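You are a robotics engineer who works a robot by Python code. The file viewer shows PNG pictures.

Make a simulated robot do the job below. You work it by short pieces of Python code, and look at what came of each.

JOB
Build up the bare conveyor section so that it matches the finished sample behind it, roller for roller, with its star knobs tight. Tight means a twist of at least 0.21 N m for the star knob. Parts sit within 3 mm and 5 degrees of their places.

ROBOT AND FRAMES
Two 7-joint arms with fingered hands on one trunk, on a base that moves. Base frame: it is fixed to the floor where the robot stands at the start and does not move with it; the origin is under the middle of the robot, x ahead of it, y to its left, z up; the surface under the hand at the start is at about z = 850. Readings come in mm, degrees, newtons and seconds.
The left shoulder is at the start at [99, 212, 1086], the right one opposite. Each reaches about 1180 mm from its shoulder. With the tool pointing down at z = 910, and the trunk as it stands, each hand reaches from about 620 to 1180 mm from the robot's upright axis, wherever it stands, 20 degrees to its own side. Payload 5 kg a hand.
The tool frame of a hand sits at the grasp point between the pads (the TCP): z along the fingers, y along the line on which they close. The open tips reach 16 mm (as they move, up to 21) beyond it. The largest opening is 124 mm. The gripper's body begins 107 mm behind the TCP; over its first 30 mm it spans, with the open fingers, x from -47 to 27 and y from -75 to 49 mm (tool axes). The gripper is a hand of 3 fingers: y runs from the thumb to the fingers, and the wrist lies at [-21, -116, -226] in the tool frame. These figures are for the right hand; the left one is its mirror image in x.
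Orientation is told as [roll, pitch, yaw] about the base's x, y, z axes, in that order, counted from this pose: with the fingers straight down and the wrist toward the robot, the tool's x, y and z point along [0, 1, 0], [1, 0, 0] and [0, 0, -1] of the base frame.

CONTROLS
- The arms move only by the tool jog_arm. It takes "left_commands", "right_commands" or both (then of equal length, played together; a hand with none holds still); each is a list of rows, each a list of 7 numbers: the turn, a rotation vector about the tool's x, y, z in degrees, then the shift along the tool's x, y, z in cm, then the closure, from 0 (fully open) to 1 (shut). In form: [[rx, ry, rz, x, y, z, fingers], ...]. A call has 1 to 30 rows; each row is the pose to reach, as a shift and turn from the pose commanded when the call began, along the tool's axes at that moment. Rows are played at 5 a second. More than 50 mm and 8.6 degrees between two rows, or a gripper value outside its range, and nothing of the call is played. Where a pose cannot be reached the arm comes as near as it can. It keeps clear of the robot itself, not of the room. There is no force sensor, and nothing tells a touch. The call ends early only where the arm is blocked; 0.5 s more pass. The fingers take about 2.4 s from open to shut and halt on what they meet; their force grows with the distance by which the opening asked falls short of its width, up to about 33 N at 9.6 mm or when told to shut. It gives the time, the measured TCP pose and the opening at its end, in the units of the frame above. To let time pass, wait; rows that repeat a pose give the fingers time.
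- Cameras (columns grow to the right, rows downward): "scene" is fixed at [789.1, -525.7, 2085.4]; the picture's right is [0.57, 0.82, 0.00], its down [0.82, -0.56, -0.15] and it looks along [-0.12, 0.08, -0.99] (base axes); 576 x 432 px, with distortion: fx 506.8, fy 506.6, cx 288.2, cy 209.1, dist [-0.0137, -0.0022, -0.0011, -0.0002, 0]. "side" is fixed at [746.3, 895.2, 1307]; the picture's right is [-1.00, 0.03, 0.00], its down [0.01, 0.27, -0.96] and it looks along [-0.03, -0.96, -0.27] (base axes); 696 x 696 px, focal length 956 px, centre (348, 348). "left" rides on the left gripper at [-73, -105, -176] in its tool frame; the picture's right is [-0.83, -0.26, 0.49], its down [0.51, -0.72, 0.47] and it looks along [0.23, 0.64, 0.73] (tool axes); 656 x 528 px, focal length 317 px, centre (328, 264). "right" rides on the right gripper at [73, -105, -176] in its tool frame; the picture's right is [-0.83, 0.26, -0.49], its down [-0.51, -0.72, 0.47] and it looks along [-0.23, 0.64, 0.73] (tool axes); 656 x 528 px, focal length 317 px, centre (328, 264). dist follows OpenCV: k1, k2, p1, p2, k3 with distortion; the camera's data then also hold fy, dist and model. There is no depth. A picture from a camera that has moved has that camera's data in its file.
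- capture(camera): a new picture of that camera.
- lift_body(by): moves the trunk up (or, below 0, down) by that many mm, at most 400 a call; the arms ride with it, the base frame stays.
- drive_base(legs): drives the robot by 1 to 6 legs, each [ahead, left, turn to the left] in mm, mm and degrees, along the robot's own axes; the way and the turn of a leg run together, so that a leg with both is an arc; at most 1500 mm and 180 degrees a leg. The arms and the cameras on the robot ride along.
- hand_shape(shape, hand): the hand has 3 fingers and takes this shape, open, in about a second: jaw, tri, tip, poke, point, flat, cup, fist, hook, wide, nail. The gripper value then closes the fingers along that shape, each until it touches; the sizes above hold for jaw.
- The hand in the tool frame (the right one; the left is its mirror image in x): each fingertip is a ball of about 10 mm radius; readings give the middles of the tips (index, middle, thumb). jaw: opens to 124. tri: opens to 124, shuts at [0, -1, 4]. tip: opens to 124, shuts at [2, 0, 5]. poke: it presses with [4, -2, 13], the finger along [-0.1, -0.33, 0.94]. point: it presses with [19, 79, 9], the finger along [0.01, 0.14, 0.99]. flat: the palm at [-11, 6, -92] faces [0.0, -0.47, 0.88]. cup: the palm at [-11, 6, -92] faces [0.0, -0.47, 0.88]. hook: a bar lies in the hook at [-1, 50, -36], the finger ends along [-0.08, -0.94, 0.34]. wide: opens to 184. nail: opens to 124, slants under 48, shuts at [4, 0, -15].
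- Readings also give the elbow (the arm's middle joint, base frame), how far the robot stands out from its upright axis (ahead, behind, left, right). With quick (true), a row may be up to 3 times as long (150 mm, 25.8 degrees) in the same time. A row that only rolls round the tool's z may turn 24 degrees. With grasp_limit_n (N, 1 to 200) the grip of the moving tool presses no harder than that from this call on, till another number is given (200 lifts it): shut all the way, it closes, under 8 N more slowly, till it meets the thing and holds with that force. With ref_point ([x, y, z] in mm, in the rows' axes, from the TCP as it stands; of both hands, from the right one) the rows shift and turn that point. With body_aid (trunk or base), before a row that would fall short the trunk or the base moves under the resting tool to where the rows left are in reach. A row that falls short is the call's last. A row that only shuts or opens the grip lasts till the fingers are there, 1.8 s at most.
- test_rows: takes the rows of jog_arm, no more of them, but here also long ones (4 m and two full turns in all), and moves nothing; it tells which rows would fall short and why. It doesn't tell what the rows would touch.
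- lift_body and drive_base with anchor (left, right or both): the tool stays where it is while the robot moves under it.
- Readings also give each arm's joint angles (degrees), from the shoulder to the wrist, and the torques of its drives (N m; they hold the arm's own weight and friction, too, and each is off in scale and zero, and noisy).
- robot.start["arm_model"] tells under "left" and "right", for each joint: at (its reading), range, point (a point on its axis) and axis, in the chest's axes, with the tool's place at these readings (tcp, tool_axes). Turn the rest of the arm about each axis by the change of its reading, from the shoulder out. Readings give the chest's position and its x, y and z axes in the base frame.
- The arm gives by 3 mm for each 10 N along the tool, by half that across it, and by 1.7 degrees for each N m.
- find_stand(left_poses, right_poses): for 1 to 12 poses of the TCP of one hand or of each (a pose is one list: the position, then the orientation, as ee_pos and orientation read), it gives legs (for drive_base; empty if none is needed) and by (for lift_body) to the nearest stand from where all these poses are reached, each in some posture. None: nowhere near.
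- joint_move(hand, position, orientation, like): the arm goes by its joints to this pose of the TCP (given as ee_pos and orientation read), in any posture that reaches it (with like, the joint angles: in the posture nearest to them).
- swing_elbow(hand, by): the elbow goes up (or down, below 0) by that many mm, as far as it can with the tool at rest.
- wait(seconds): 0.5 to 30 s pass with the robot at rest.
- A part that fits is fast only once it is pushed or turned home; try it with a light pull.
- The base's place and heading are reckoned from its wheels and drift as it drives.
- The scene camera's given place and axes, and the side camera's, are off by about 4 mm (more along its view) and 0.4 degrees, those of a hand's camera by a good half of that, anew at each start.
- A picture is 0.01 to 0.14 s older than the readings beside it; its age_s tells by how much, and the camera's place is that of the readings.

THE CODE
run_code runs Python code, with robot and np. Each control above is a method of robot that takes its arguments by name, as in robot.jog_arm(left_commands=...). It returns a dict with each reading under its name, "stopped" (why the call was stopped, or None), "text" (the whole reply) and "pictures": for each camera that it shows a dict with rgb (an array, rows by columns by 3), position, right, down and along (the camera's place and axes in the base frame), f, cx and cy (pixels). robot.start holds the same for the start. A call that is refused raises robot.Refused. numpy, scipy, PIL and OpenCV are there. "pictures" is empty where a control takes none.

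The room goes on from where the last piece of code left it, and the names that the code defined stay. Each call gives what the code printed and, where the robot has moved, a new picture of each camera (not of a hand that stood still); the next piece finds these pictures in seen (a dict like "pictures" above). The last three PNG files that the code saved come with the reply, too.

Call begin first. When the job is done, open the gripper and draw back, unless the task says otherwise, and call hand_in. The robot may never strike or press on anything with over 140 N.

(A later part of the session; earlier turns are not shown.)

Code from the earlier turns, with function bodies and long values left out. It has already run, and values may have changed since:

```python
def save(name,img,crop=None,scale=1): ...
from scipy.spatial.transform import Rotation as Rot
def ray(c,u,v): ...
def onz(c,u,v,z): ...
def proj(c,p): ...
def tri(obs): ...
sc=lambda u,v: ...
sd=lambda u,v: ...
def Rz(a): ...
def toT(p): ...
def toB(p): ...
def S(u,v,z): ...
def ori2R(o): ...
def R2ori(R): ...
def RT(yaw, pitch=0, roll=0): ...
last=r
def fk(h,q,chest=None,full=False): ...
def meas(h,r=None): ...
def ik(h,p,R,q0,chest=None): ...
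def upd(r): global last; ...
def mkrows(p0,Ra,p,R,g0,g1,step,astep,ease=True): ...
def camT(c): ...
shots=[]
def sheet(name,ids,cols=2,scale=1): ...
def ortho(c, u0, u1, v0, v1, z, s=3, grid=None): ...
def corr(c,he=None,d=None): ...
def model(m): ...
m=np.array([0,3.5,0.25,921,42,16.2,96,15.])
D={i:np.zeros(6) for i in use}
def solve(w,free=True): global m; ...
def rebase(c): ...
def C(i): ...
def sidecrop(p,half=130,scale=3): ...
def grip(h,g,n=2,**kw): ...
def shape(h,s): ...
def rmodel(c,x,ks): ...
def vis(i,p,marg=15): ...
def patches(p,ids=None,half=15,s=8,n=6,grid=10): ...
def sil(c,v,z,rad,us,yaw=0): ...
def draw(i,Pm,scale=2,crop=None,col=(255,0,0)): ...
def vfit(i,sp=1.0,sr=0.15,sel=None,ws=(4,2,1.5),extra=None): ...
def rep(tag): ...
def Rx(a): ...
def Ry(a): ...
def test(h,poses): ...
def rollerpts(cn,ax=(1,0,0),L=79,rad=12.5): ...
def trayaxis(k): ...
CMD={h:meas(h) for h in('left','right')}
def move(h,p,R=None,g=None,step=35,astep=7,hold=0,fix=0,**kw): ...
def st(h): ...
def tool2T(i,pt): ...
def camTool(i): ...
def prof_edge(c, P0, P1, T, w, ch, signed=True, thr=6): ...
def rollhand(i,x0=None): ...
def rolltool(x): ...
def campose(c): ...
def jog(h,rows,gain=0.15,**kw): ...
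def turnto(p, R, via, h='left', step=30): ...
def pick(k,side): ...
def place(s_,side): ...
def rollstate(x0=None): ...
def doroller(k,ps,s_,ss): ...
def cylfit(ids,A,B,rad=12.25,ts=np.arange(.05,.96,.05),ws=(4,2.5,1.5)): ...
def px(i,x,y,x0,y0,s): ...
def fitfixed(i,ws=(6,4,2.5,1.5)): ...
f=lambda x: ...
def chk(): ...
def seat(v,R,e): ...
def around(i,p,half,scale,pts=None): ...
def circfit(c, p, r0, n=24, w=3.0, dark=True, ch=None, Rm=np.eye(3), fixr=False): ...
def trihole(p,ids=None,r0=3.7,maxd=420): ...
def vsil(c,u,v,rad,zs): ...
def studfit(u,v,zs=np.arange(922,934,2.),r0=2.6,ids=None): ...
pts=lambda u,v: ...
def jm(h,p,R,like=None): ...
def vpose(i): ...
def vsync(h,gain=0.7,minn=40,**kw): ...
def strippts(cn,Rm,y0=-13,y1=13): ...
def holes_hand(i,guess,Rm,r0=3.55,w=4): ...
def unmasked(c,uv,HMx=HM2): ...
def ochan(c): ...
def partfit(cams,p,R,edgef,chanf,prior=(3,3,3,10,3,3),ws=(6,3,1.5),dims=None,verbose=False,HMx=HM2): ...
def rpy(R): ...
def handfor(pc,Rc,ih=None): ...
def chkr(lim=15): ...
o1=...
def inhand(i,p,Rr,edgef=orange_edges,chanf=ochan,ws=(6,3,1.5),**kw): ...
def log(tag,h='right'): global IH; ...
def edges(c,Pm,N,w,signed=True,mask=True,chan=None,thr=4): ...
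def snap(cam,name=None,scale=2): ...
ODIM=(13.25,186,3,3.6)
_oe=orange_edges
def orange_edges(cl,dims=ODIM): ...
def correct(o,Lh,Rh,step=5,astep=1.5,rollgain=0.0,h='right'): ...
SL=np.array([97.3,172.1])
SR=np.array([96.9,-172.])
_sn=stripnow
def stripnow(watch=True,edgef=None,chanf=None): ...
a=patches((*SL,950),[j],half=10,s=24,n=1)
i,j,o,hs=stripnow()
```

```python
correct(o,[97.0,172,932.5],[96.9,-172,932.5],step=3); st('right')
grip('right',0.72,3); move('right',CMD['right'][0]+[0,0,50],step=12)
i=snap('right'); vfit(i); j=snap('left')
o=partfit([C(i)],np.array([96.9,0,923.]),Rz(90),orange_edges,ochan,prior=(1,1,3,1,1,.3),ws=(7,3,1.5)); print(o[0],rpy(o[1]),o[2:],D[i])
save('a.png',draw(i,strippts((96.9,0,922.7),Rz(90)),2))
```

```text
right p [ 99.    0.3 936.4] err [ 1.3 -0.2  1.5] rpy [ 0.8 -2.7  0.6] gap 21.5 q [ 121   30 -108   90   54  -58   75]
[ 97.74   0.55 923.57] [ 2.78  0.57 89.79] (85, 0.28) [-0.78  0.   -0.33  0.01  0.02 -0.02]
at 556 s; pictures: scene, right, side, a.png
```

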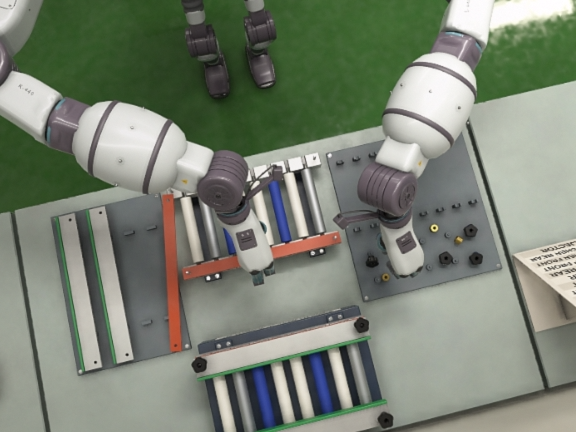

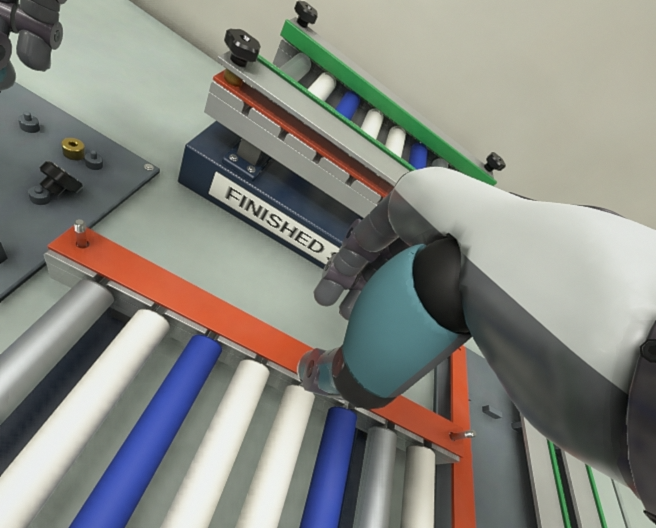

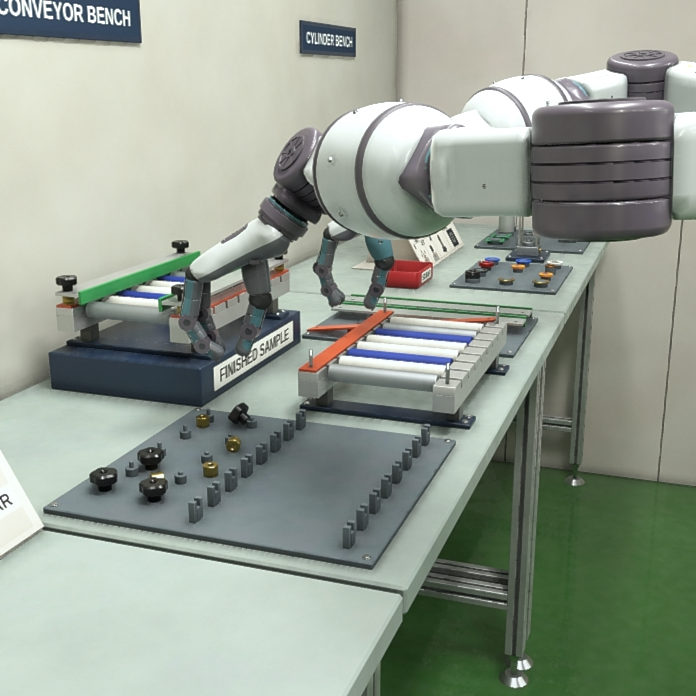

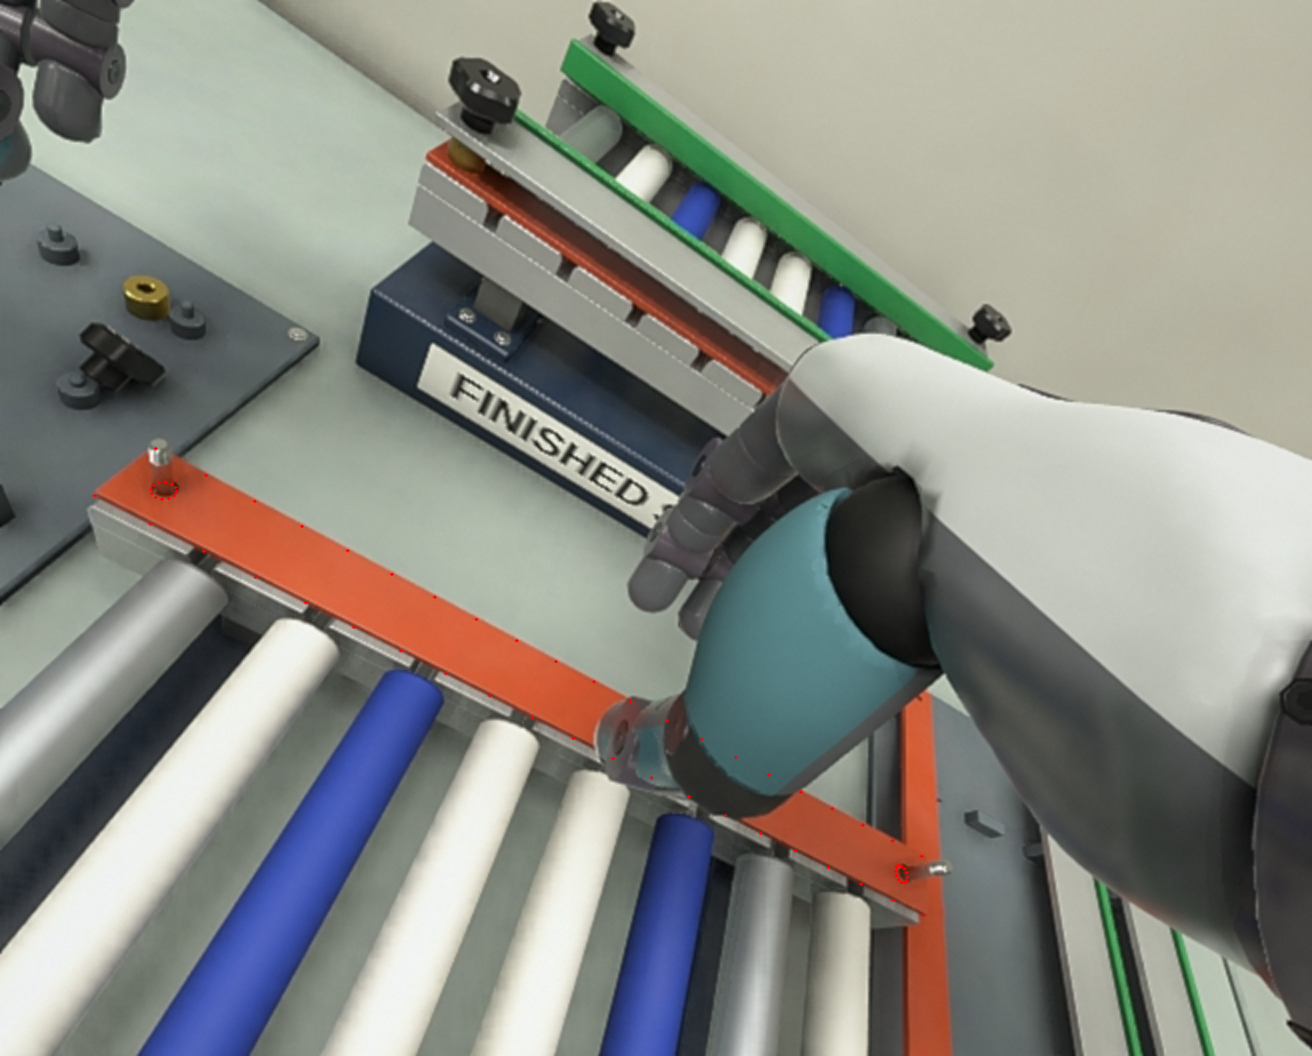

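```python
np.set_printoptions(precision=1)
move('left',(150,330,1060),RT(20)); move('left',(0,420,1080),RT(0))
move('right',(80,-120,1020),RT(0),g=0.742); move('right',(60,-330,1020),RT(10)); i=snap('right'); vfit(i); ids=[i]
o1=partfit([C(i) for i in(161,162,164,i)],o1[0],o1[1],orange_edges,ochan,prior=(10,10,10,10,5,5),ws=(6,3,1.5)); print(o1[0],rpy(o1[1]),o1[2:])
Rs=Rot.from_euler('xyz',[0,rpy(o1[1])[1],rpy(o1[1])[2]],degrees=True).as_matrix()
R=Rs@Rx(-2.5)@RT(-90); up=-R[:,2]; gp=o1[0]-50*Rs[:,0]-1.5*Rs[:,2]; print(gp)
print(test('right',[(gp+[0,0,100],RT(-50)),(gp+[0,0,100],R),(gp+up*2.5,R)]))
move('right',gp+[0,-5,100],R); st('right'); print(toT(last['right_elbow'])); i=vsync('right')
save('a.png',draw(i,strippts(o1[0],o1[1]),2))
```

```text
[  87.5 -217.2  893.4] [ -1.4  10.2 -10.8] (334, 0.3)
[  38.9 -207.9  900.8]
every row is in reach
right fingertips at the last pose, as now bent (base frame): [[567.0, -731.0, 899.0], [547.0, -719.0, 903.0], [587.0, -681.0, 900.0]]
right p [  38.8 -211.8 1000.2] err [-0.   1.  -0.5] rpy [ -10.    -2.1 -100.3] gap 32.3 q [ 133   25 -120   71   92 -110  136]
[-268.5 -338.2 1331.9]
vis-cmd [ 0.9 -0.8  1. ] [ 0.2 -0.1  0.1] 18
at 568 s; pictures: scene, right, left, side, a.png
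```

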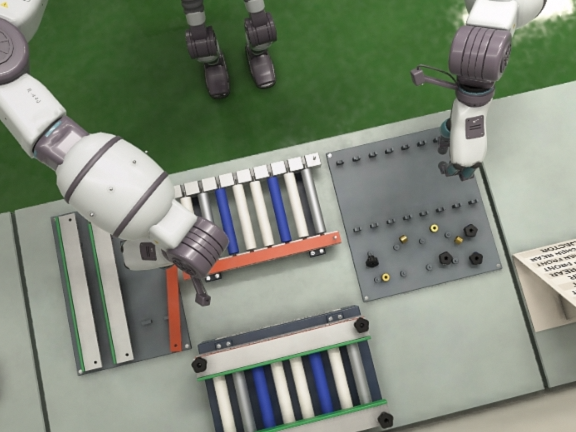

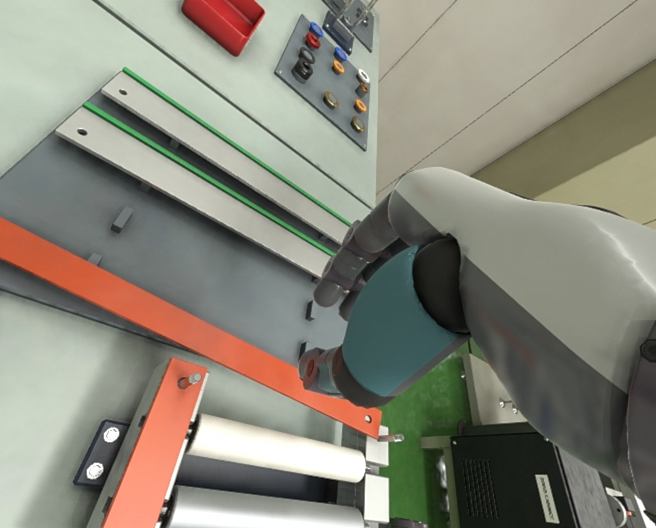

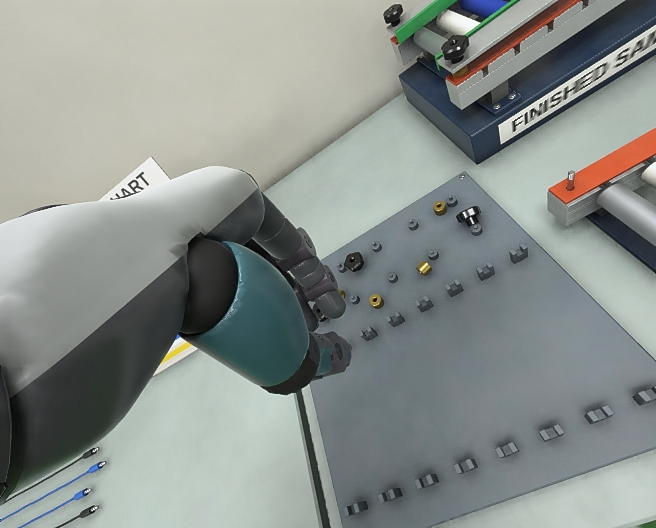

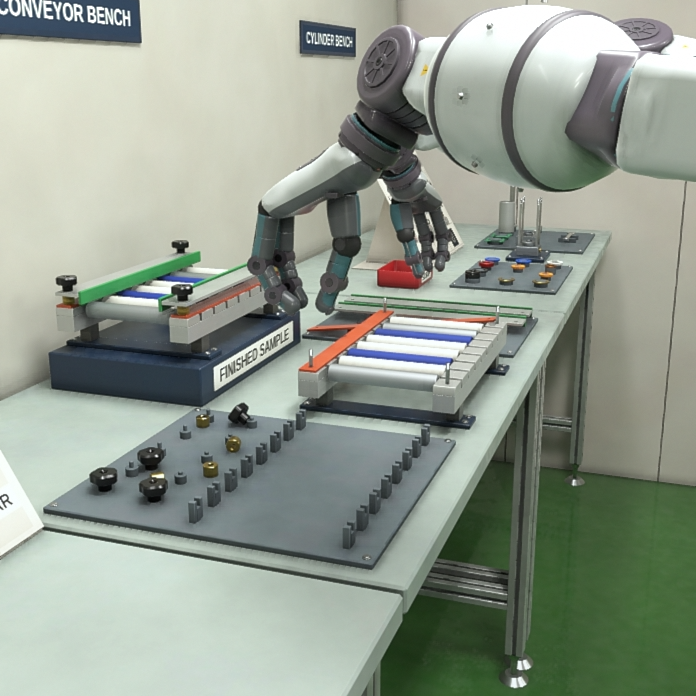

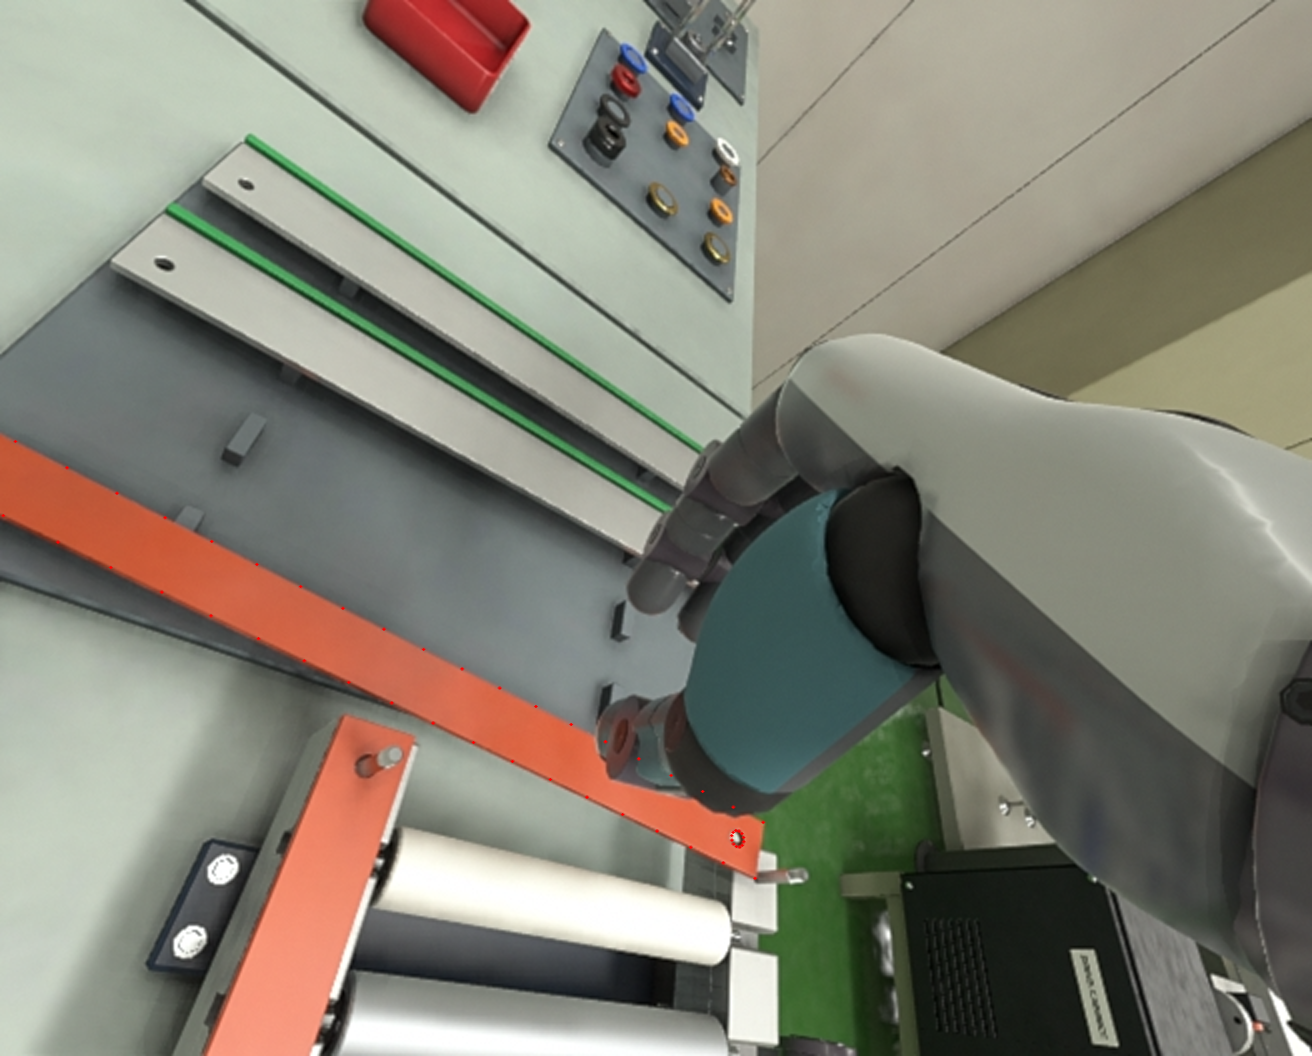

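```python
np.set_printoptions(precision=2)
move('right',gp+[0,-3,30],R,step=15); st('right'); move('right',gp+up*2.0,R,step=6,gain=0); st('right'); print(last['right_fingertips'])
Rm=R.T@Rs; IH=[R.T@(o1[0]-CMD['right'][0]),Rm]; print(IH[0])
log('open'); grip('right',1.0,3,grasp_limit_n=15); log('shut')
move('right',CMD['right'][0]+[0,0,6],R,step=2,gain=0); i,o=log('lift'); chkr()
save('a.png',draw(i,tool2T(i,strippts(o[0],o[1])),2))
```

```text
right p [  39.7 -208.4  931.1] err [0.7 2.2 0.2] rpy [ -10.    -2.1 -100.3] gap 32.3 q [ 128   24 -120   70   91 -106  138]
right p [  39.6 -208.1  903.4] err [ 0.3 -0.2  0.6] rpy [ -10.1   -2.2 -100.3] gap 32.3 q [ 126   24 -120   69   90 -104  138]
[[7.9, 25.7, 4.6], [-15.4, 25.7, 5.3], [-0.3, -26.7, 3.3]]
[50.    0.07  0.5 ]
open 571.1 [49.92 -1.54  0.11] [-3.25 -0.1   0.06] 66 holes px [-30.39 128.7 ] [461.43 401.43] gap 32.3 [ 25.7   4.6  25.7   5.3 -26.7   3.3]
shut 572.5 [49.48 -2.38  0.5 ] [-3.   -0.12  0.08] 68 holes px [-30.96 130.5 ] [461.38 402.79] gap 21.4 [ 18.3   5.3  19.5   4.9 -22.    2.8]
lift 574.2 [46.07 -3.72 -0.45] [-0.49  0.28  0.84] 62 holes px [-30.68 138.04] [466.77 402.87] gap 20.9 [ 18.3   5.3  19.5   4.9 -22.    2.8]
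gap 20.9;
at 574 s; pictures: scene, right, side, a.png
```

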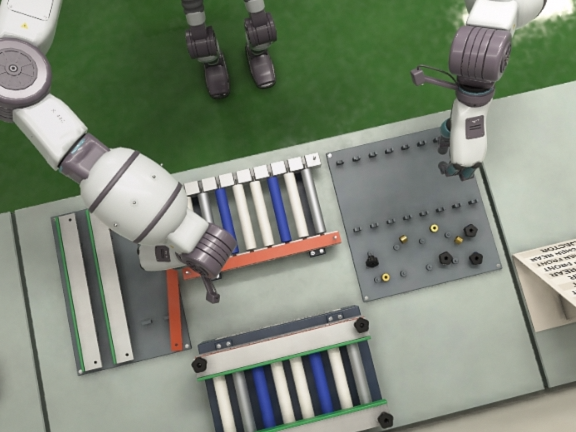

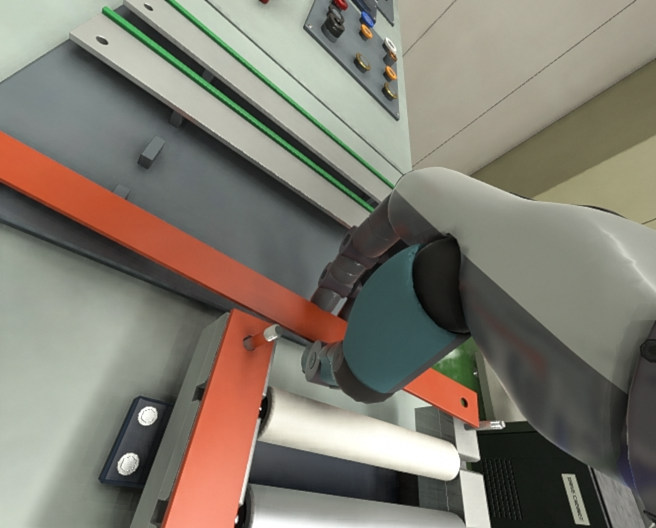

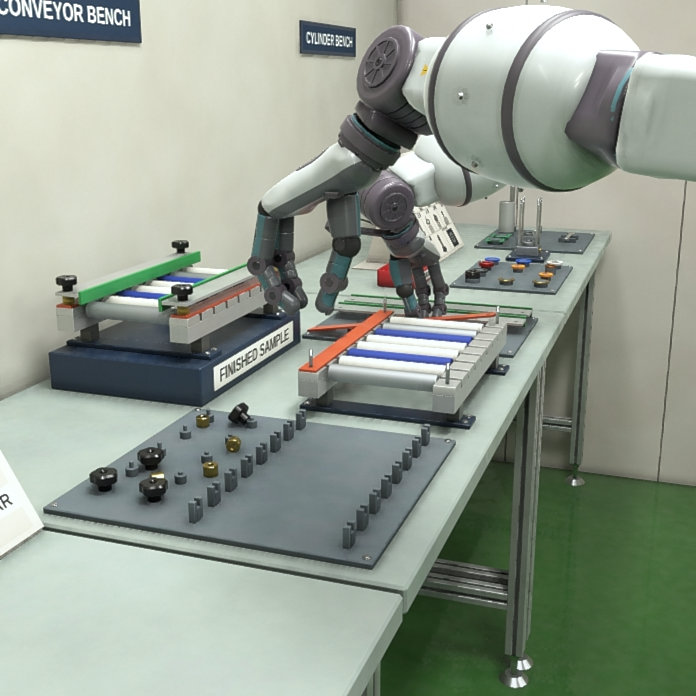

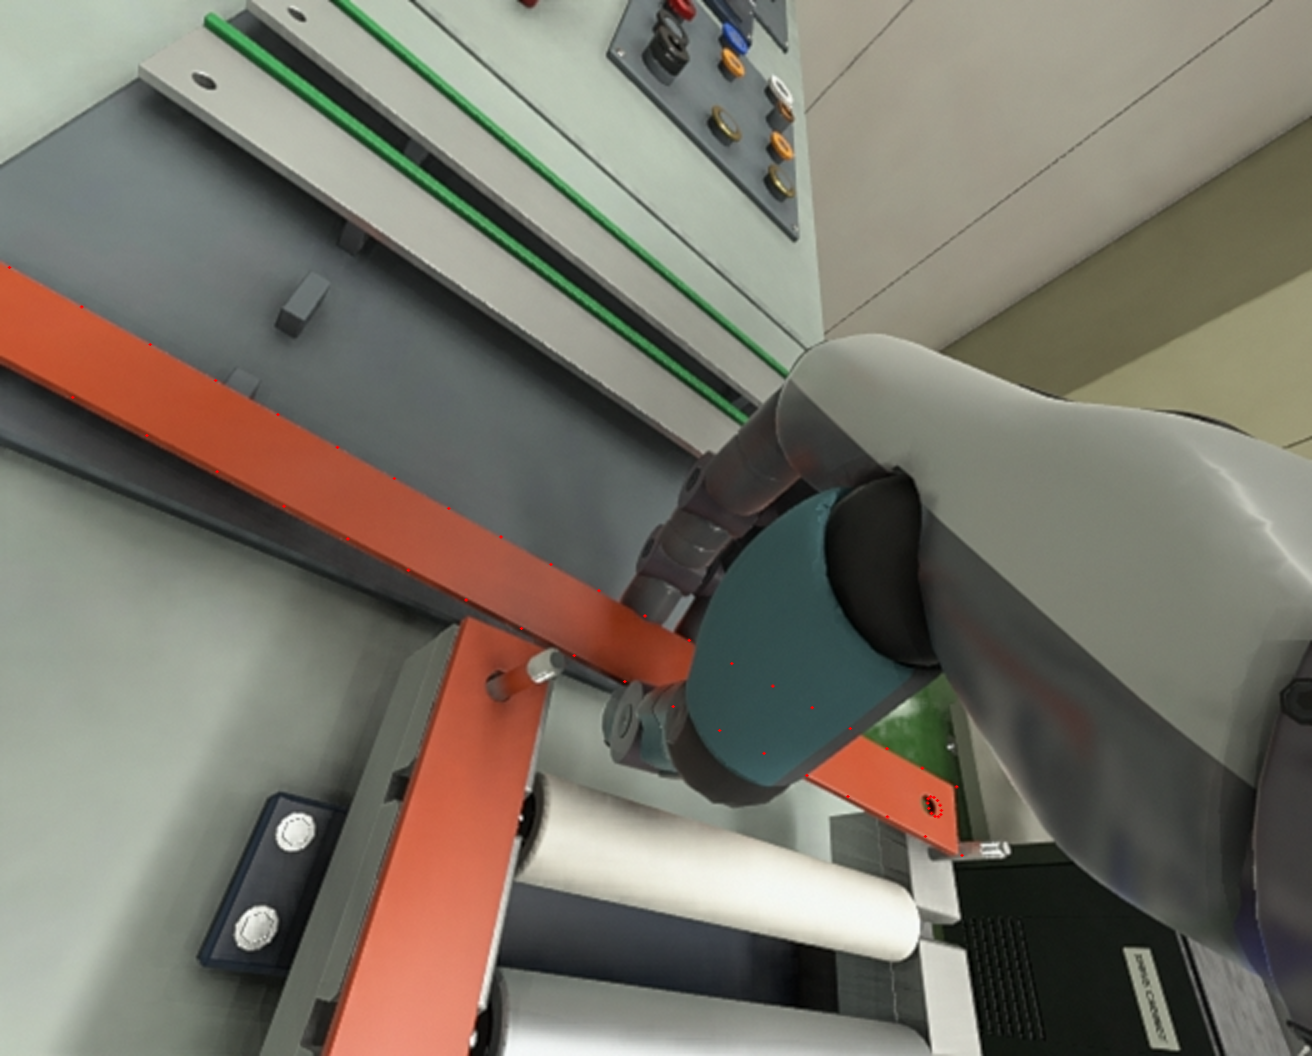

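```python
IH=[np.array([49.5,-2.0,0.5]),Rm]
def stripto(pc,Rc,**kw):
    p,Rt=handfor(pc,Rc); return move('right',p,Rt,**kw)
stripto((84.5,-251,899.5),Ry(10.2),step=6,astep=1.5,gain=0); chkr(); log('swung')
stripto((82,-251,879),Ry(2),step=4,astep=1.5,gain=0); chkr(); log('low')
stripto((82,-251,873.8),np.eye(3),step=3,astep=1,gain=0); chkr(); i,o=log('down'); st('right')
grip('right',0.72,3); R=CMD['right'][1]; move('right',CMD['right'][0]+[0,-3,40],R,step=10)
i=snap('right'); save('a.png',draw(i,strippts((82,-251,873.6),np.eye(3)),2))
```

```text
gap 21.1; swung 576.4 [46.58 -3.46  0.09] [0.46 0.4  0.91] 63 holes px [-31.07 138.74] [466.07 402.02] gap 21.1 [ 18.3   5.3  19.5   4.9 -22.    2.8]
gap 21.0; low 578.2 [48.98 -2.79 -0.71] [-0.74 -0.03 -0.53] 66 holes px [-27.78 128.56] [463.53 405.68] gap 21.0 [ 19.    4.8  19.5   4.9 -23.1   2.6]
gap 21.0; down 579.4 [49.92 -2.65 -0.76] [-1.63 -0.13 -0.6 ] 69 holes px [-29.28 126.59] [462.36 405.33] gap 21.0 [ 18.2   5.4  19.5   4.9 -22.1   2.6]
right p [  31.2 -252.7  875.4] err [-1.3  0.3  1. ] rpy [  0.   -2.8 -90. ] gap 21.0 q [ 128   32 -124   84   77  -93  142]
at 583 s; pictures: scene, right, side, a.png
```

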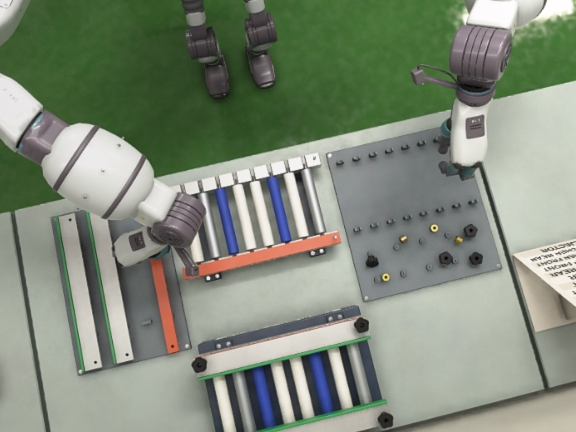

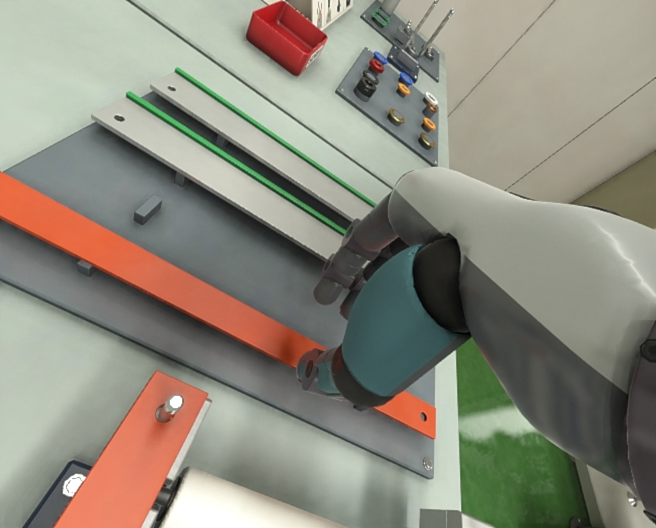

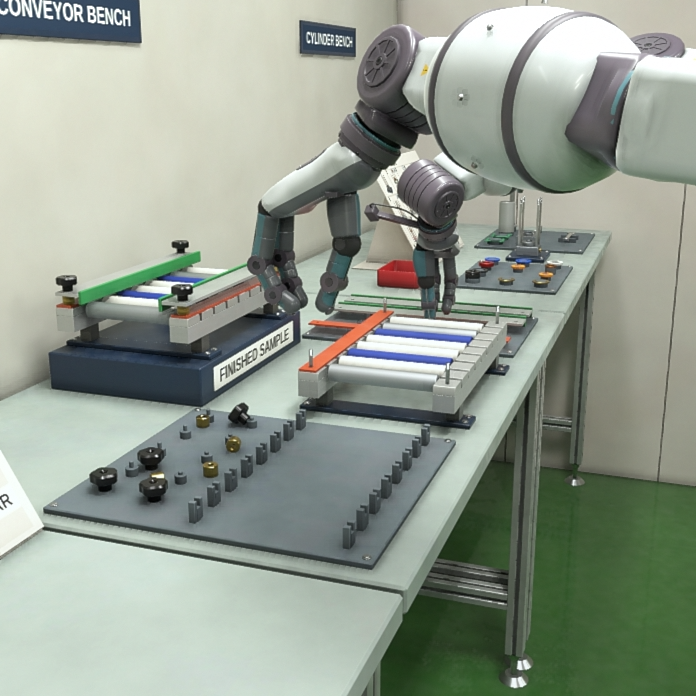

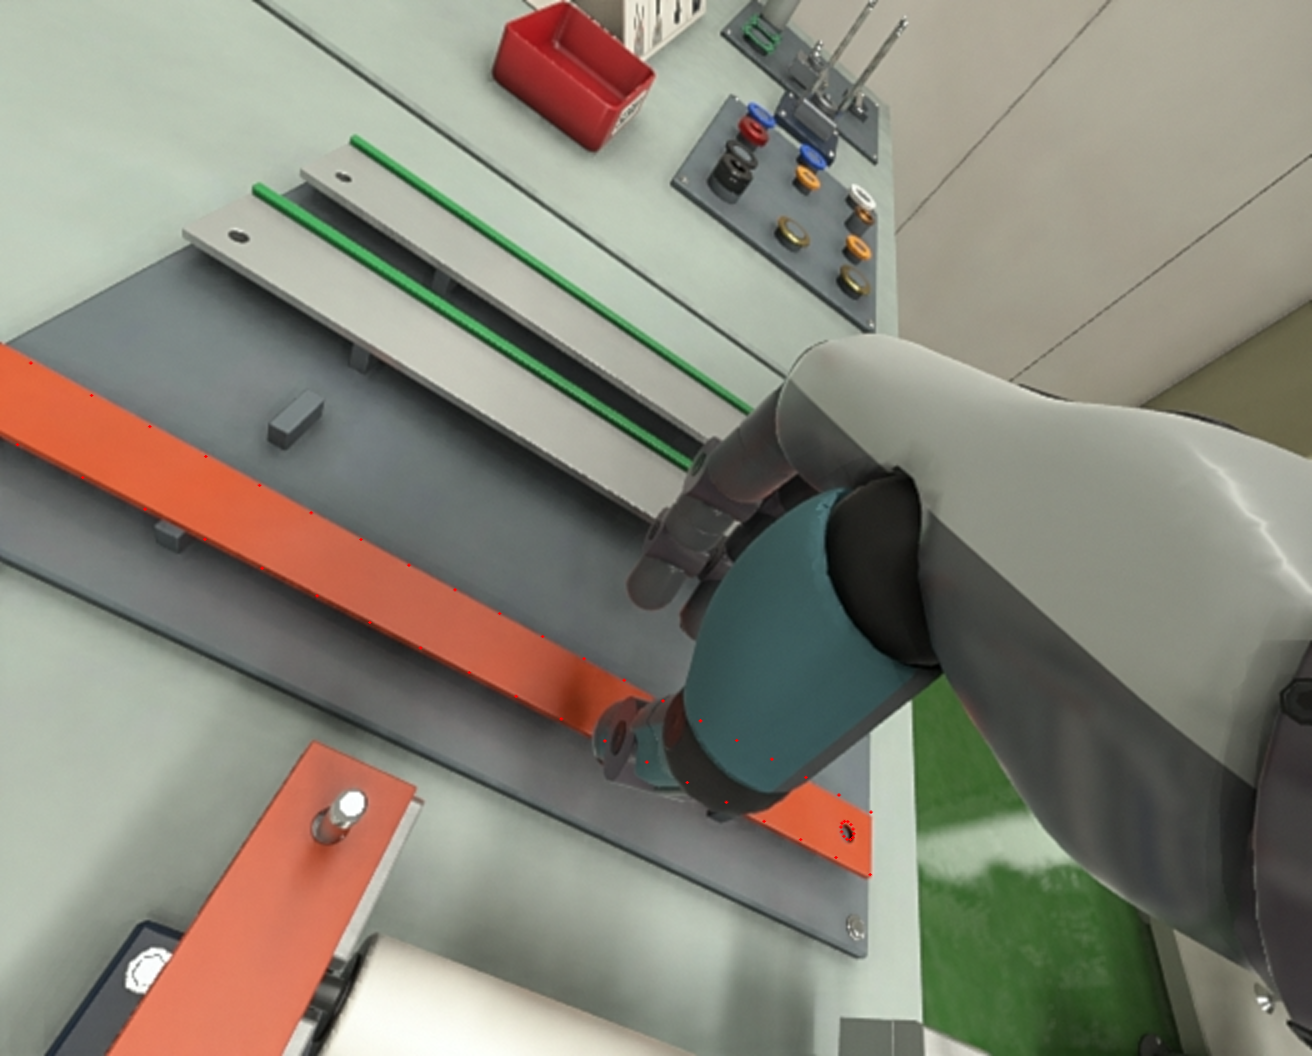

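```python
R=Rx(-2.5)@RT(-90); up=-R[:,2]
move('right',(81,-256,935),R,g=0.742,step=12); i=snap('right')
Rm=R.T@np.eye(3); o=inhand(i,R.T@(np.array([82,-251.5,873.6])-CMD['right'][0]),Rm,prior=(3,3,.7,1,.1,1)); cw=CMD['right'][0]+R@o[0]; print(cw,rpy(R@o[1]))
cn=np.array([cw[0]+1,cw[1],872.3]); yaw=rpy(R@o[1])[2]; R=Rz(np.clip(yaw,-1,1))@R
move('right',cn+[0,-1,20],R,step=10,gain=0); move('right',cn+up*2.2,R,step=5,gain=0); st('right')
IH=[np.array([-1,0,0.7]),Rm]
log('open'); grip('right',1.0,3,grasp_limit_n=15); log('shut')
p=CMD['right'][0]+[0,0,4]; move('right',p,R,step=2,gain=0); log('lift')
for k in range(3): upd(robot.wait(seconds=2.5)); i,o=log('wait')
chkr(); save('a.png',draw(i,tool2T(i,strippts(o[0],o[1])),2))
```

```text
[  82.19 -251.46  873.1 ] [-0.89 -0.08 -0.38]
right p [  83.2 -251.   875.7] err [-0.   0.4  1.2] rpy [ -0.1  -2.6 -90.5] gap 31.3 q [ 128   27 -124   74   79  -92  136]
open 587.0 [-2.63 -0.3   1.33] [-0.19 -0.47  0.49] 94 holes px [ 73.55 186.36] [506.66 425.23] gap 31.3 [ 26.2   5.   26.    4.6 -27.    4.1]
shut 588.4 [-2.67 -2.74  0.59] [-0.52 -0.43  1.43] 94 holes px [ 65.96 191.07] [507.4  424.62] gap 21.0 [ 17.7   4.5  20.1   4.8 -22.4   2.6]
lift 589.2 [-2.32 -2.76  0.84] [-1.13 -0.52  1.67] 92 holes px [ 64.25 191.44] [506.39 423.63] gap 20.9 [ 17.7   4.5  20.1   4.8 -22.4   2.6]
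wait 591.7 [-3.12 -2.8   0.53] [-0.21 -0.35  1.81] 94 holes px [ 65.13 193.03] [507.92 423.39] gap 20.5 [ 18.8   4.9  20.1   4.8 -22.4   2.6]
wait 594.2 [-2.9  -3.02  0.51] [-0.44 -0.26  0.59] 94 holes px [ 69.67 189.57] [508.8  428.29] gap 20.1 [ 18.8   4.9  18.8   5.  -22.3   2.5]
wait 596.7 [-2.99 -3.07  0.48] [-0.62 -0.3   0.62] 93 holes px [ 69.62 189.62] [508.77 428.31] gap 20.1 [ 18.8   4.9  18.8   5.  -22.3   2.5]
gap 20.1;
at 597 s; pictures: scene, right, side, a.png
```

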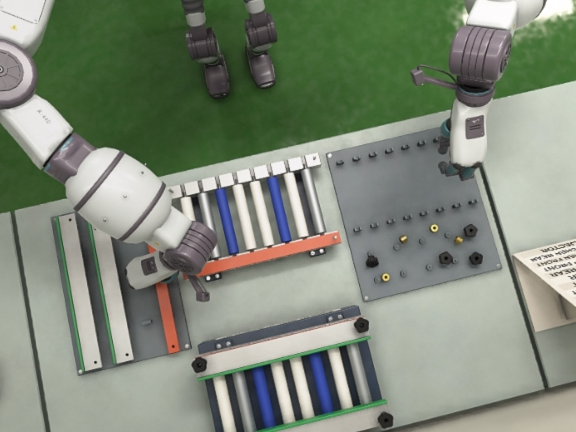

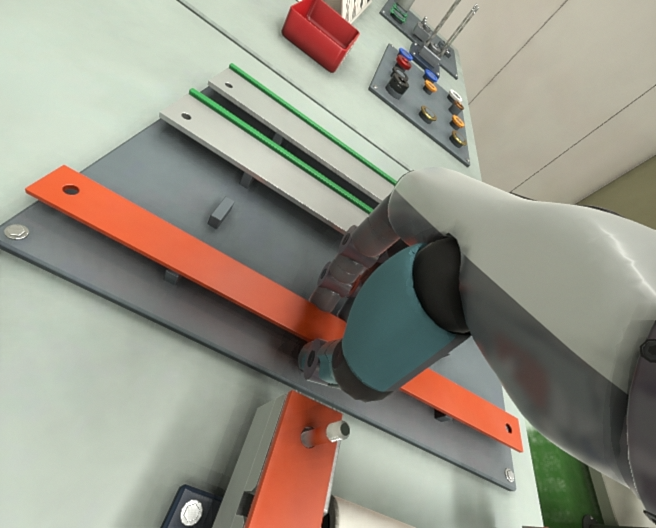

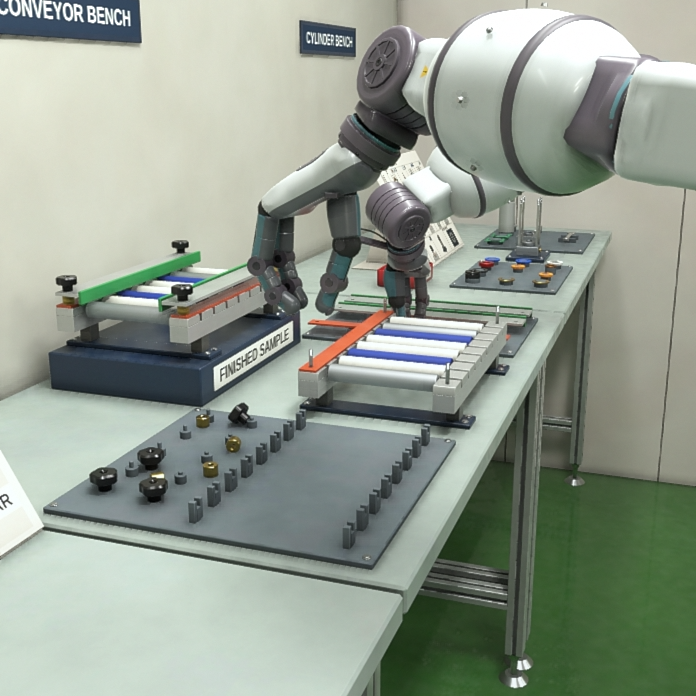

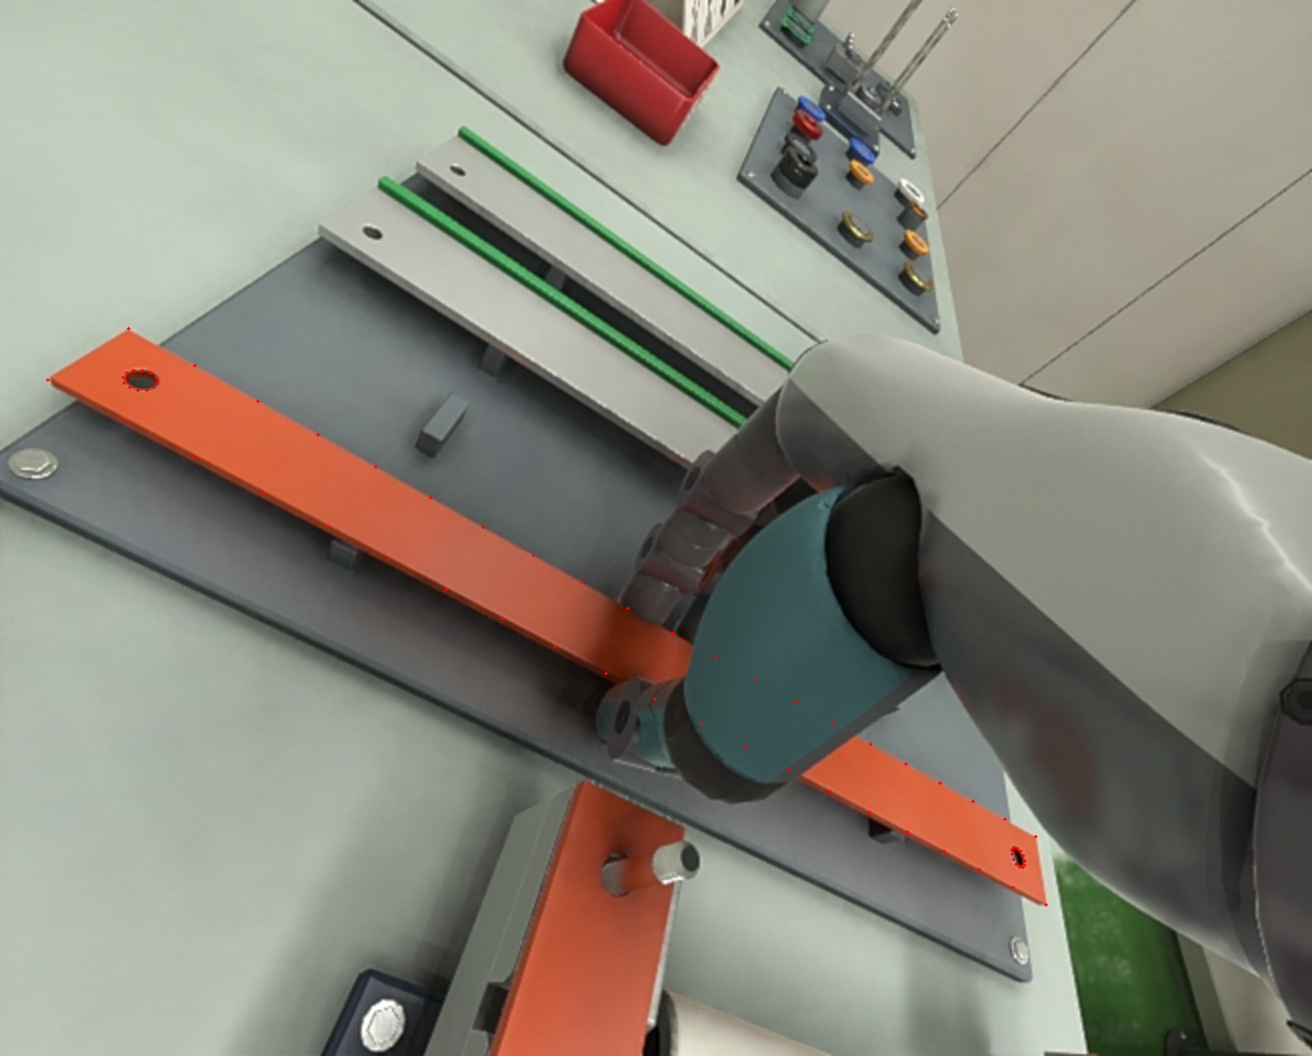

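```python
IH=[o[0],o[1]]
move('right',(80,-262,930),R,step=8); chkr(); move('right',(40,-280,980),R,step=8); log('up'); chkr()
for a in(20,45,70,90):
    move('right',(30,-280,980),Rz(a)@R,step=8,astep=2); i,o=log('turn %d'%a); chkr()
R2=Rz(90)@R
move('right',(0,-140,980),R2,step=12); chkr(); move('right',(-30,0,978),R2,step=12); chkr(); st('right'); i=vsync('right')
move('left',(-23,330,1040),RT(20),g=0.9); move('left',(-23,276,975),RT(20),step=20); st('left'); print(toT(last['left_elbow']),toT(last['right_elbow']))
j=vsync('left'); c=C(j); oo=circfit(c,(-96.7,171.9,950),2.1,dark=False,w=5); print(oo)
save('a.png',np.hstack([draw(j,model(m)[0],1),patches((-96.7,171.9,950),[j],half=11,s=24,n=1)]))
```

```text
gap 20.1; up 600.6 [-3.26 -3.    0.22] [ 4.1  -0.28  0.85] 86 holes px [ 69.17 190.29] [509.23 427.39] gap 20.1 [ 18.8   4.9  19.7   5.4 -22.3   2.5]
gap 20.1; turn 20 603.2 [-2.65 -2.84  0.51] [ 2.12 -0.09  0.66] 91 holes px [ 69.22 189.93] [509.06 427.57] gap 20.1 [ 18.8   4.9  19.7   5.4 -22.3   2.5]
gap 20.1; turn 45 606.2 [-3.09 -3.05 -0.15] [ 2.86 -0.44  1.04] 92 holes px [ 67.81 189.71] [508.83 426.66] gap 20.1 [ 18.8   4.9  19.7   5.4 -22.3   2.5]
gap 20.1; turn 70 609.3 [-3.11 -2.68  0.66] [ 3.27 -0.41  0.93] 90 holes px [ 69.06 190.07] [508.06 426.7 ] gap 20.1 [ 18.8   4.9  19.7   5.4 -22.3   2.5]
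gap 20.1; turn 90 611.7 [-3.52 -2.79  0.27] [ 3.22 -0.68  1.7 ] 96 holes px [ 66.19 191.57] [507.52 424.15] gap 20.0 [ 18.8   4.9  19.7   5.4 -22.3   2.7]
gap 20.0; gap 20.5; gap 20.3; right p [-30.1   0.3 977.8] err [-0.1  0.3 -0.2] rpy [ 0.1 -2.6 -0.6] gap 20.3 q [ 135   36 -114  113   55  -66   90]
vis-cmd [ 0.  -0.8 -0.3] [ 0.02  0.02 -0.23] 88
left p [-24.  276.1 975.4] err [-0.8  0.1  0.3] rpy [ 0.2  0.  20.2] gap 11.6 q [121  53 -97 114  53 -81  85]
[-386.53  620.97 1237.2 ] [-311.41 -411.08 1332.6 ]
vis-cmd [-1.9 -0.5  0. ] [0.12 0.05 0.04] 24
(array([-96.65, 172.01, 950.  ]), np.float64(2.09307323537702), 24)
at 620 s; pictures: scene, right, left, side, a.png
```

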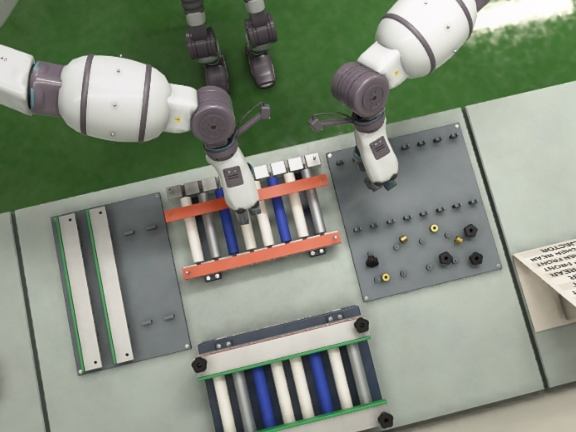

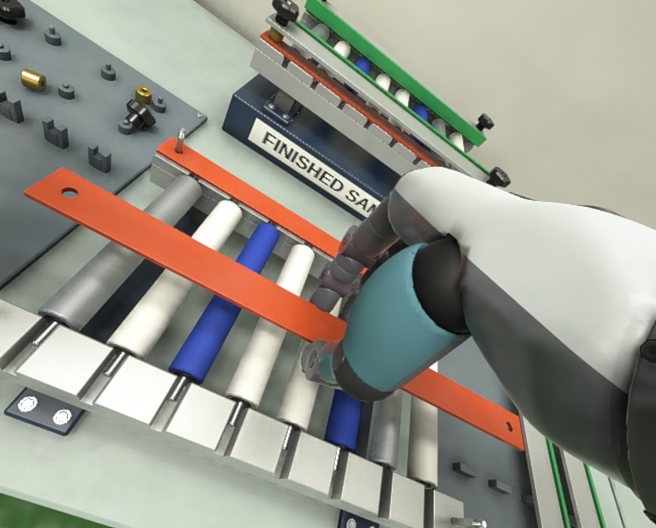

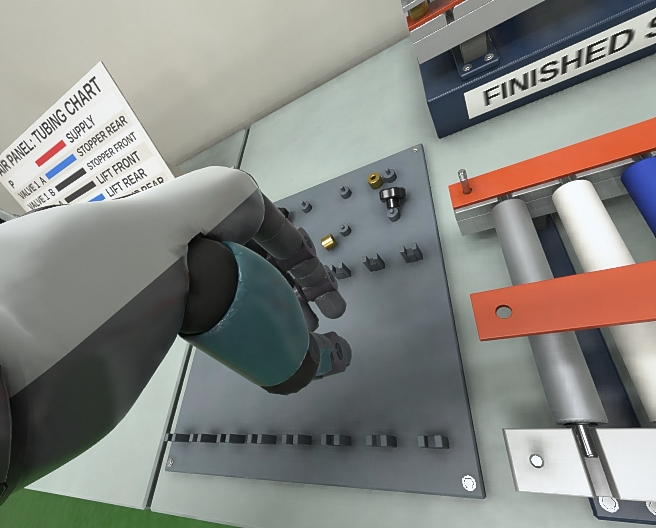

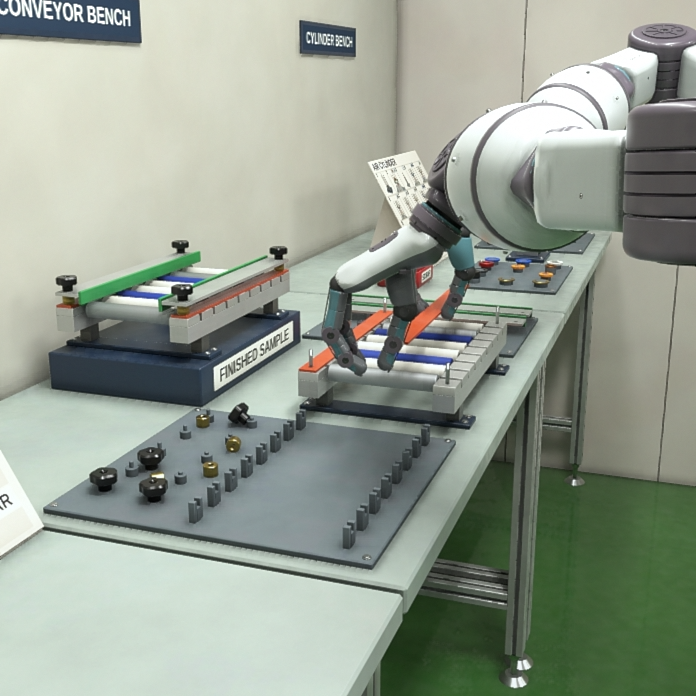

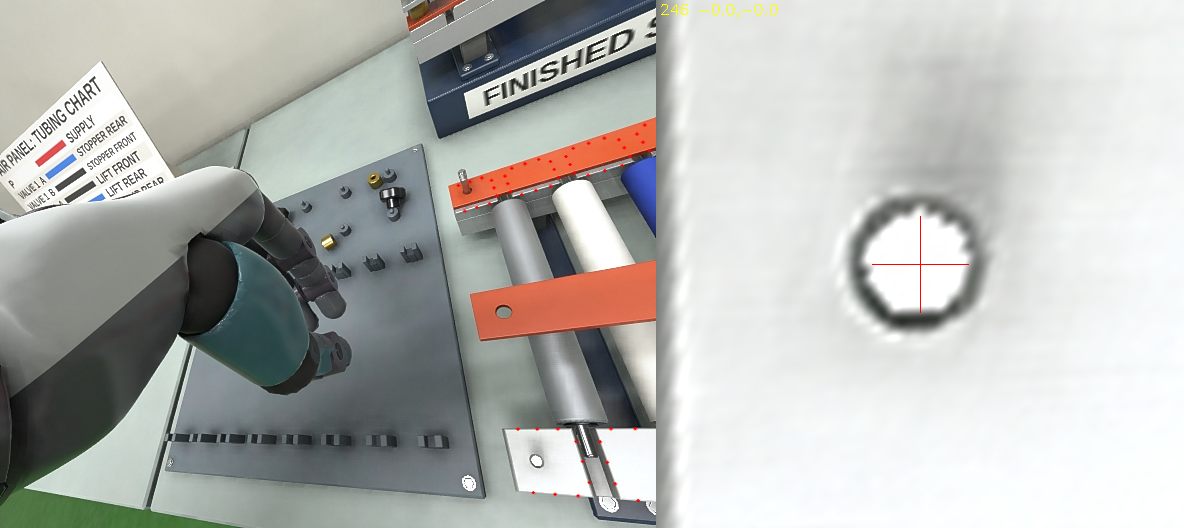

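```python
WC=dict(shots[j]); WD=[D[j].copy()]; SL=np.array([-96.65,172.0]); SR=np.array([-96.7,-172.])
IH=[o[0],o[1]]
i,j,o,hs=stripnow()
correct(o,[*SL,970],[*SR,976],step=10,rollgain=.7); chkr(); upd(robot.wait(seconds=1)); i,j,o,hs=stripnow()
for it in range(3):
    correct(o,[*SL,958],[*SR,968]); i,j,o,hs=stripnow(); chkr()
    if np.abs(hs[0][:2]-SL).max()<0.7: break
save('a.png',np.hstack([patches((*SL,950),[j],half=10,s=24,n=1),draw(i,strippts(o[0],o[1]),1.5,(0,130,540,450))]))
```

```text
holes L [-31.98 169.13 975.11] R [ -32.27 -174.86  978.53] inhand [-1.56 -2.05  1.68] [4.28 0.7  0.54] (124, 0.17)
gap 20.3; holes L [-97.41 171.62 970.49] R [ -95.34 -172.33  975.56] inhand [-1.97 -2.34  1.26] [3.51 0.48 0.66] (111, 0.32)
holes L [-96.16 171.46 957.16] R [ -96.44 -172.37  967.89] inhand [-2.09 -2.3   1.28] [3.8  0.32 0.74] (123, 0.26)
gap 20.3;
at 624 s; pictures: scene, right, side, a.png
```

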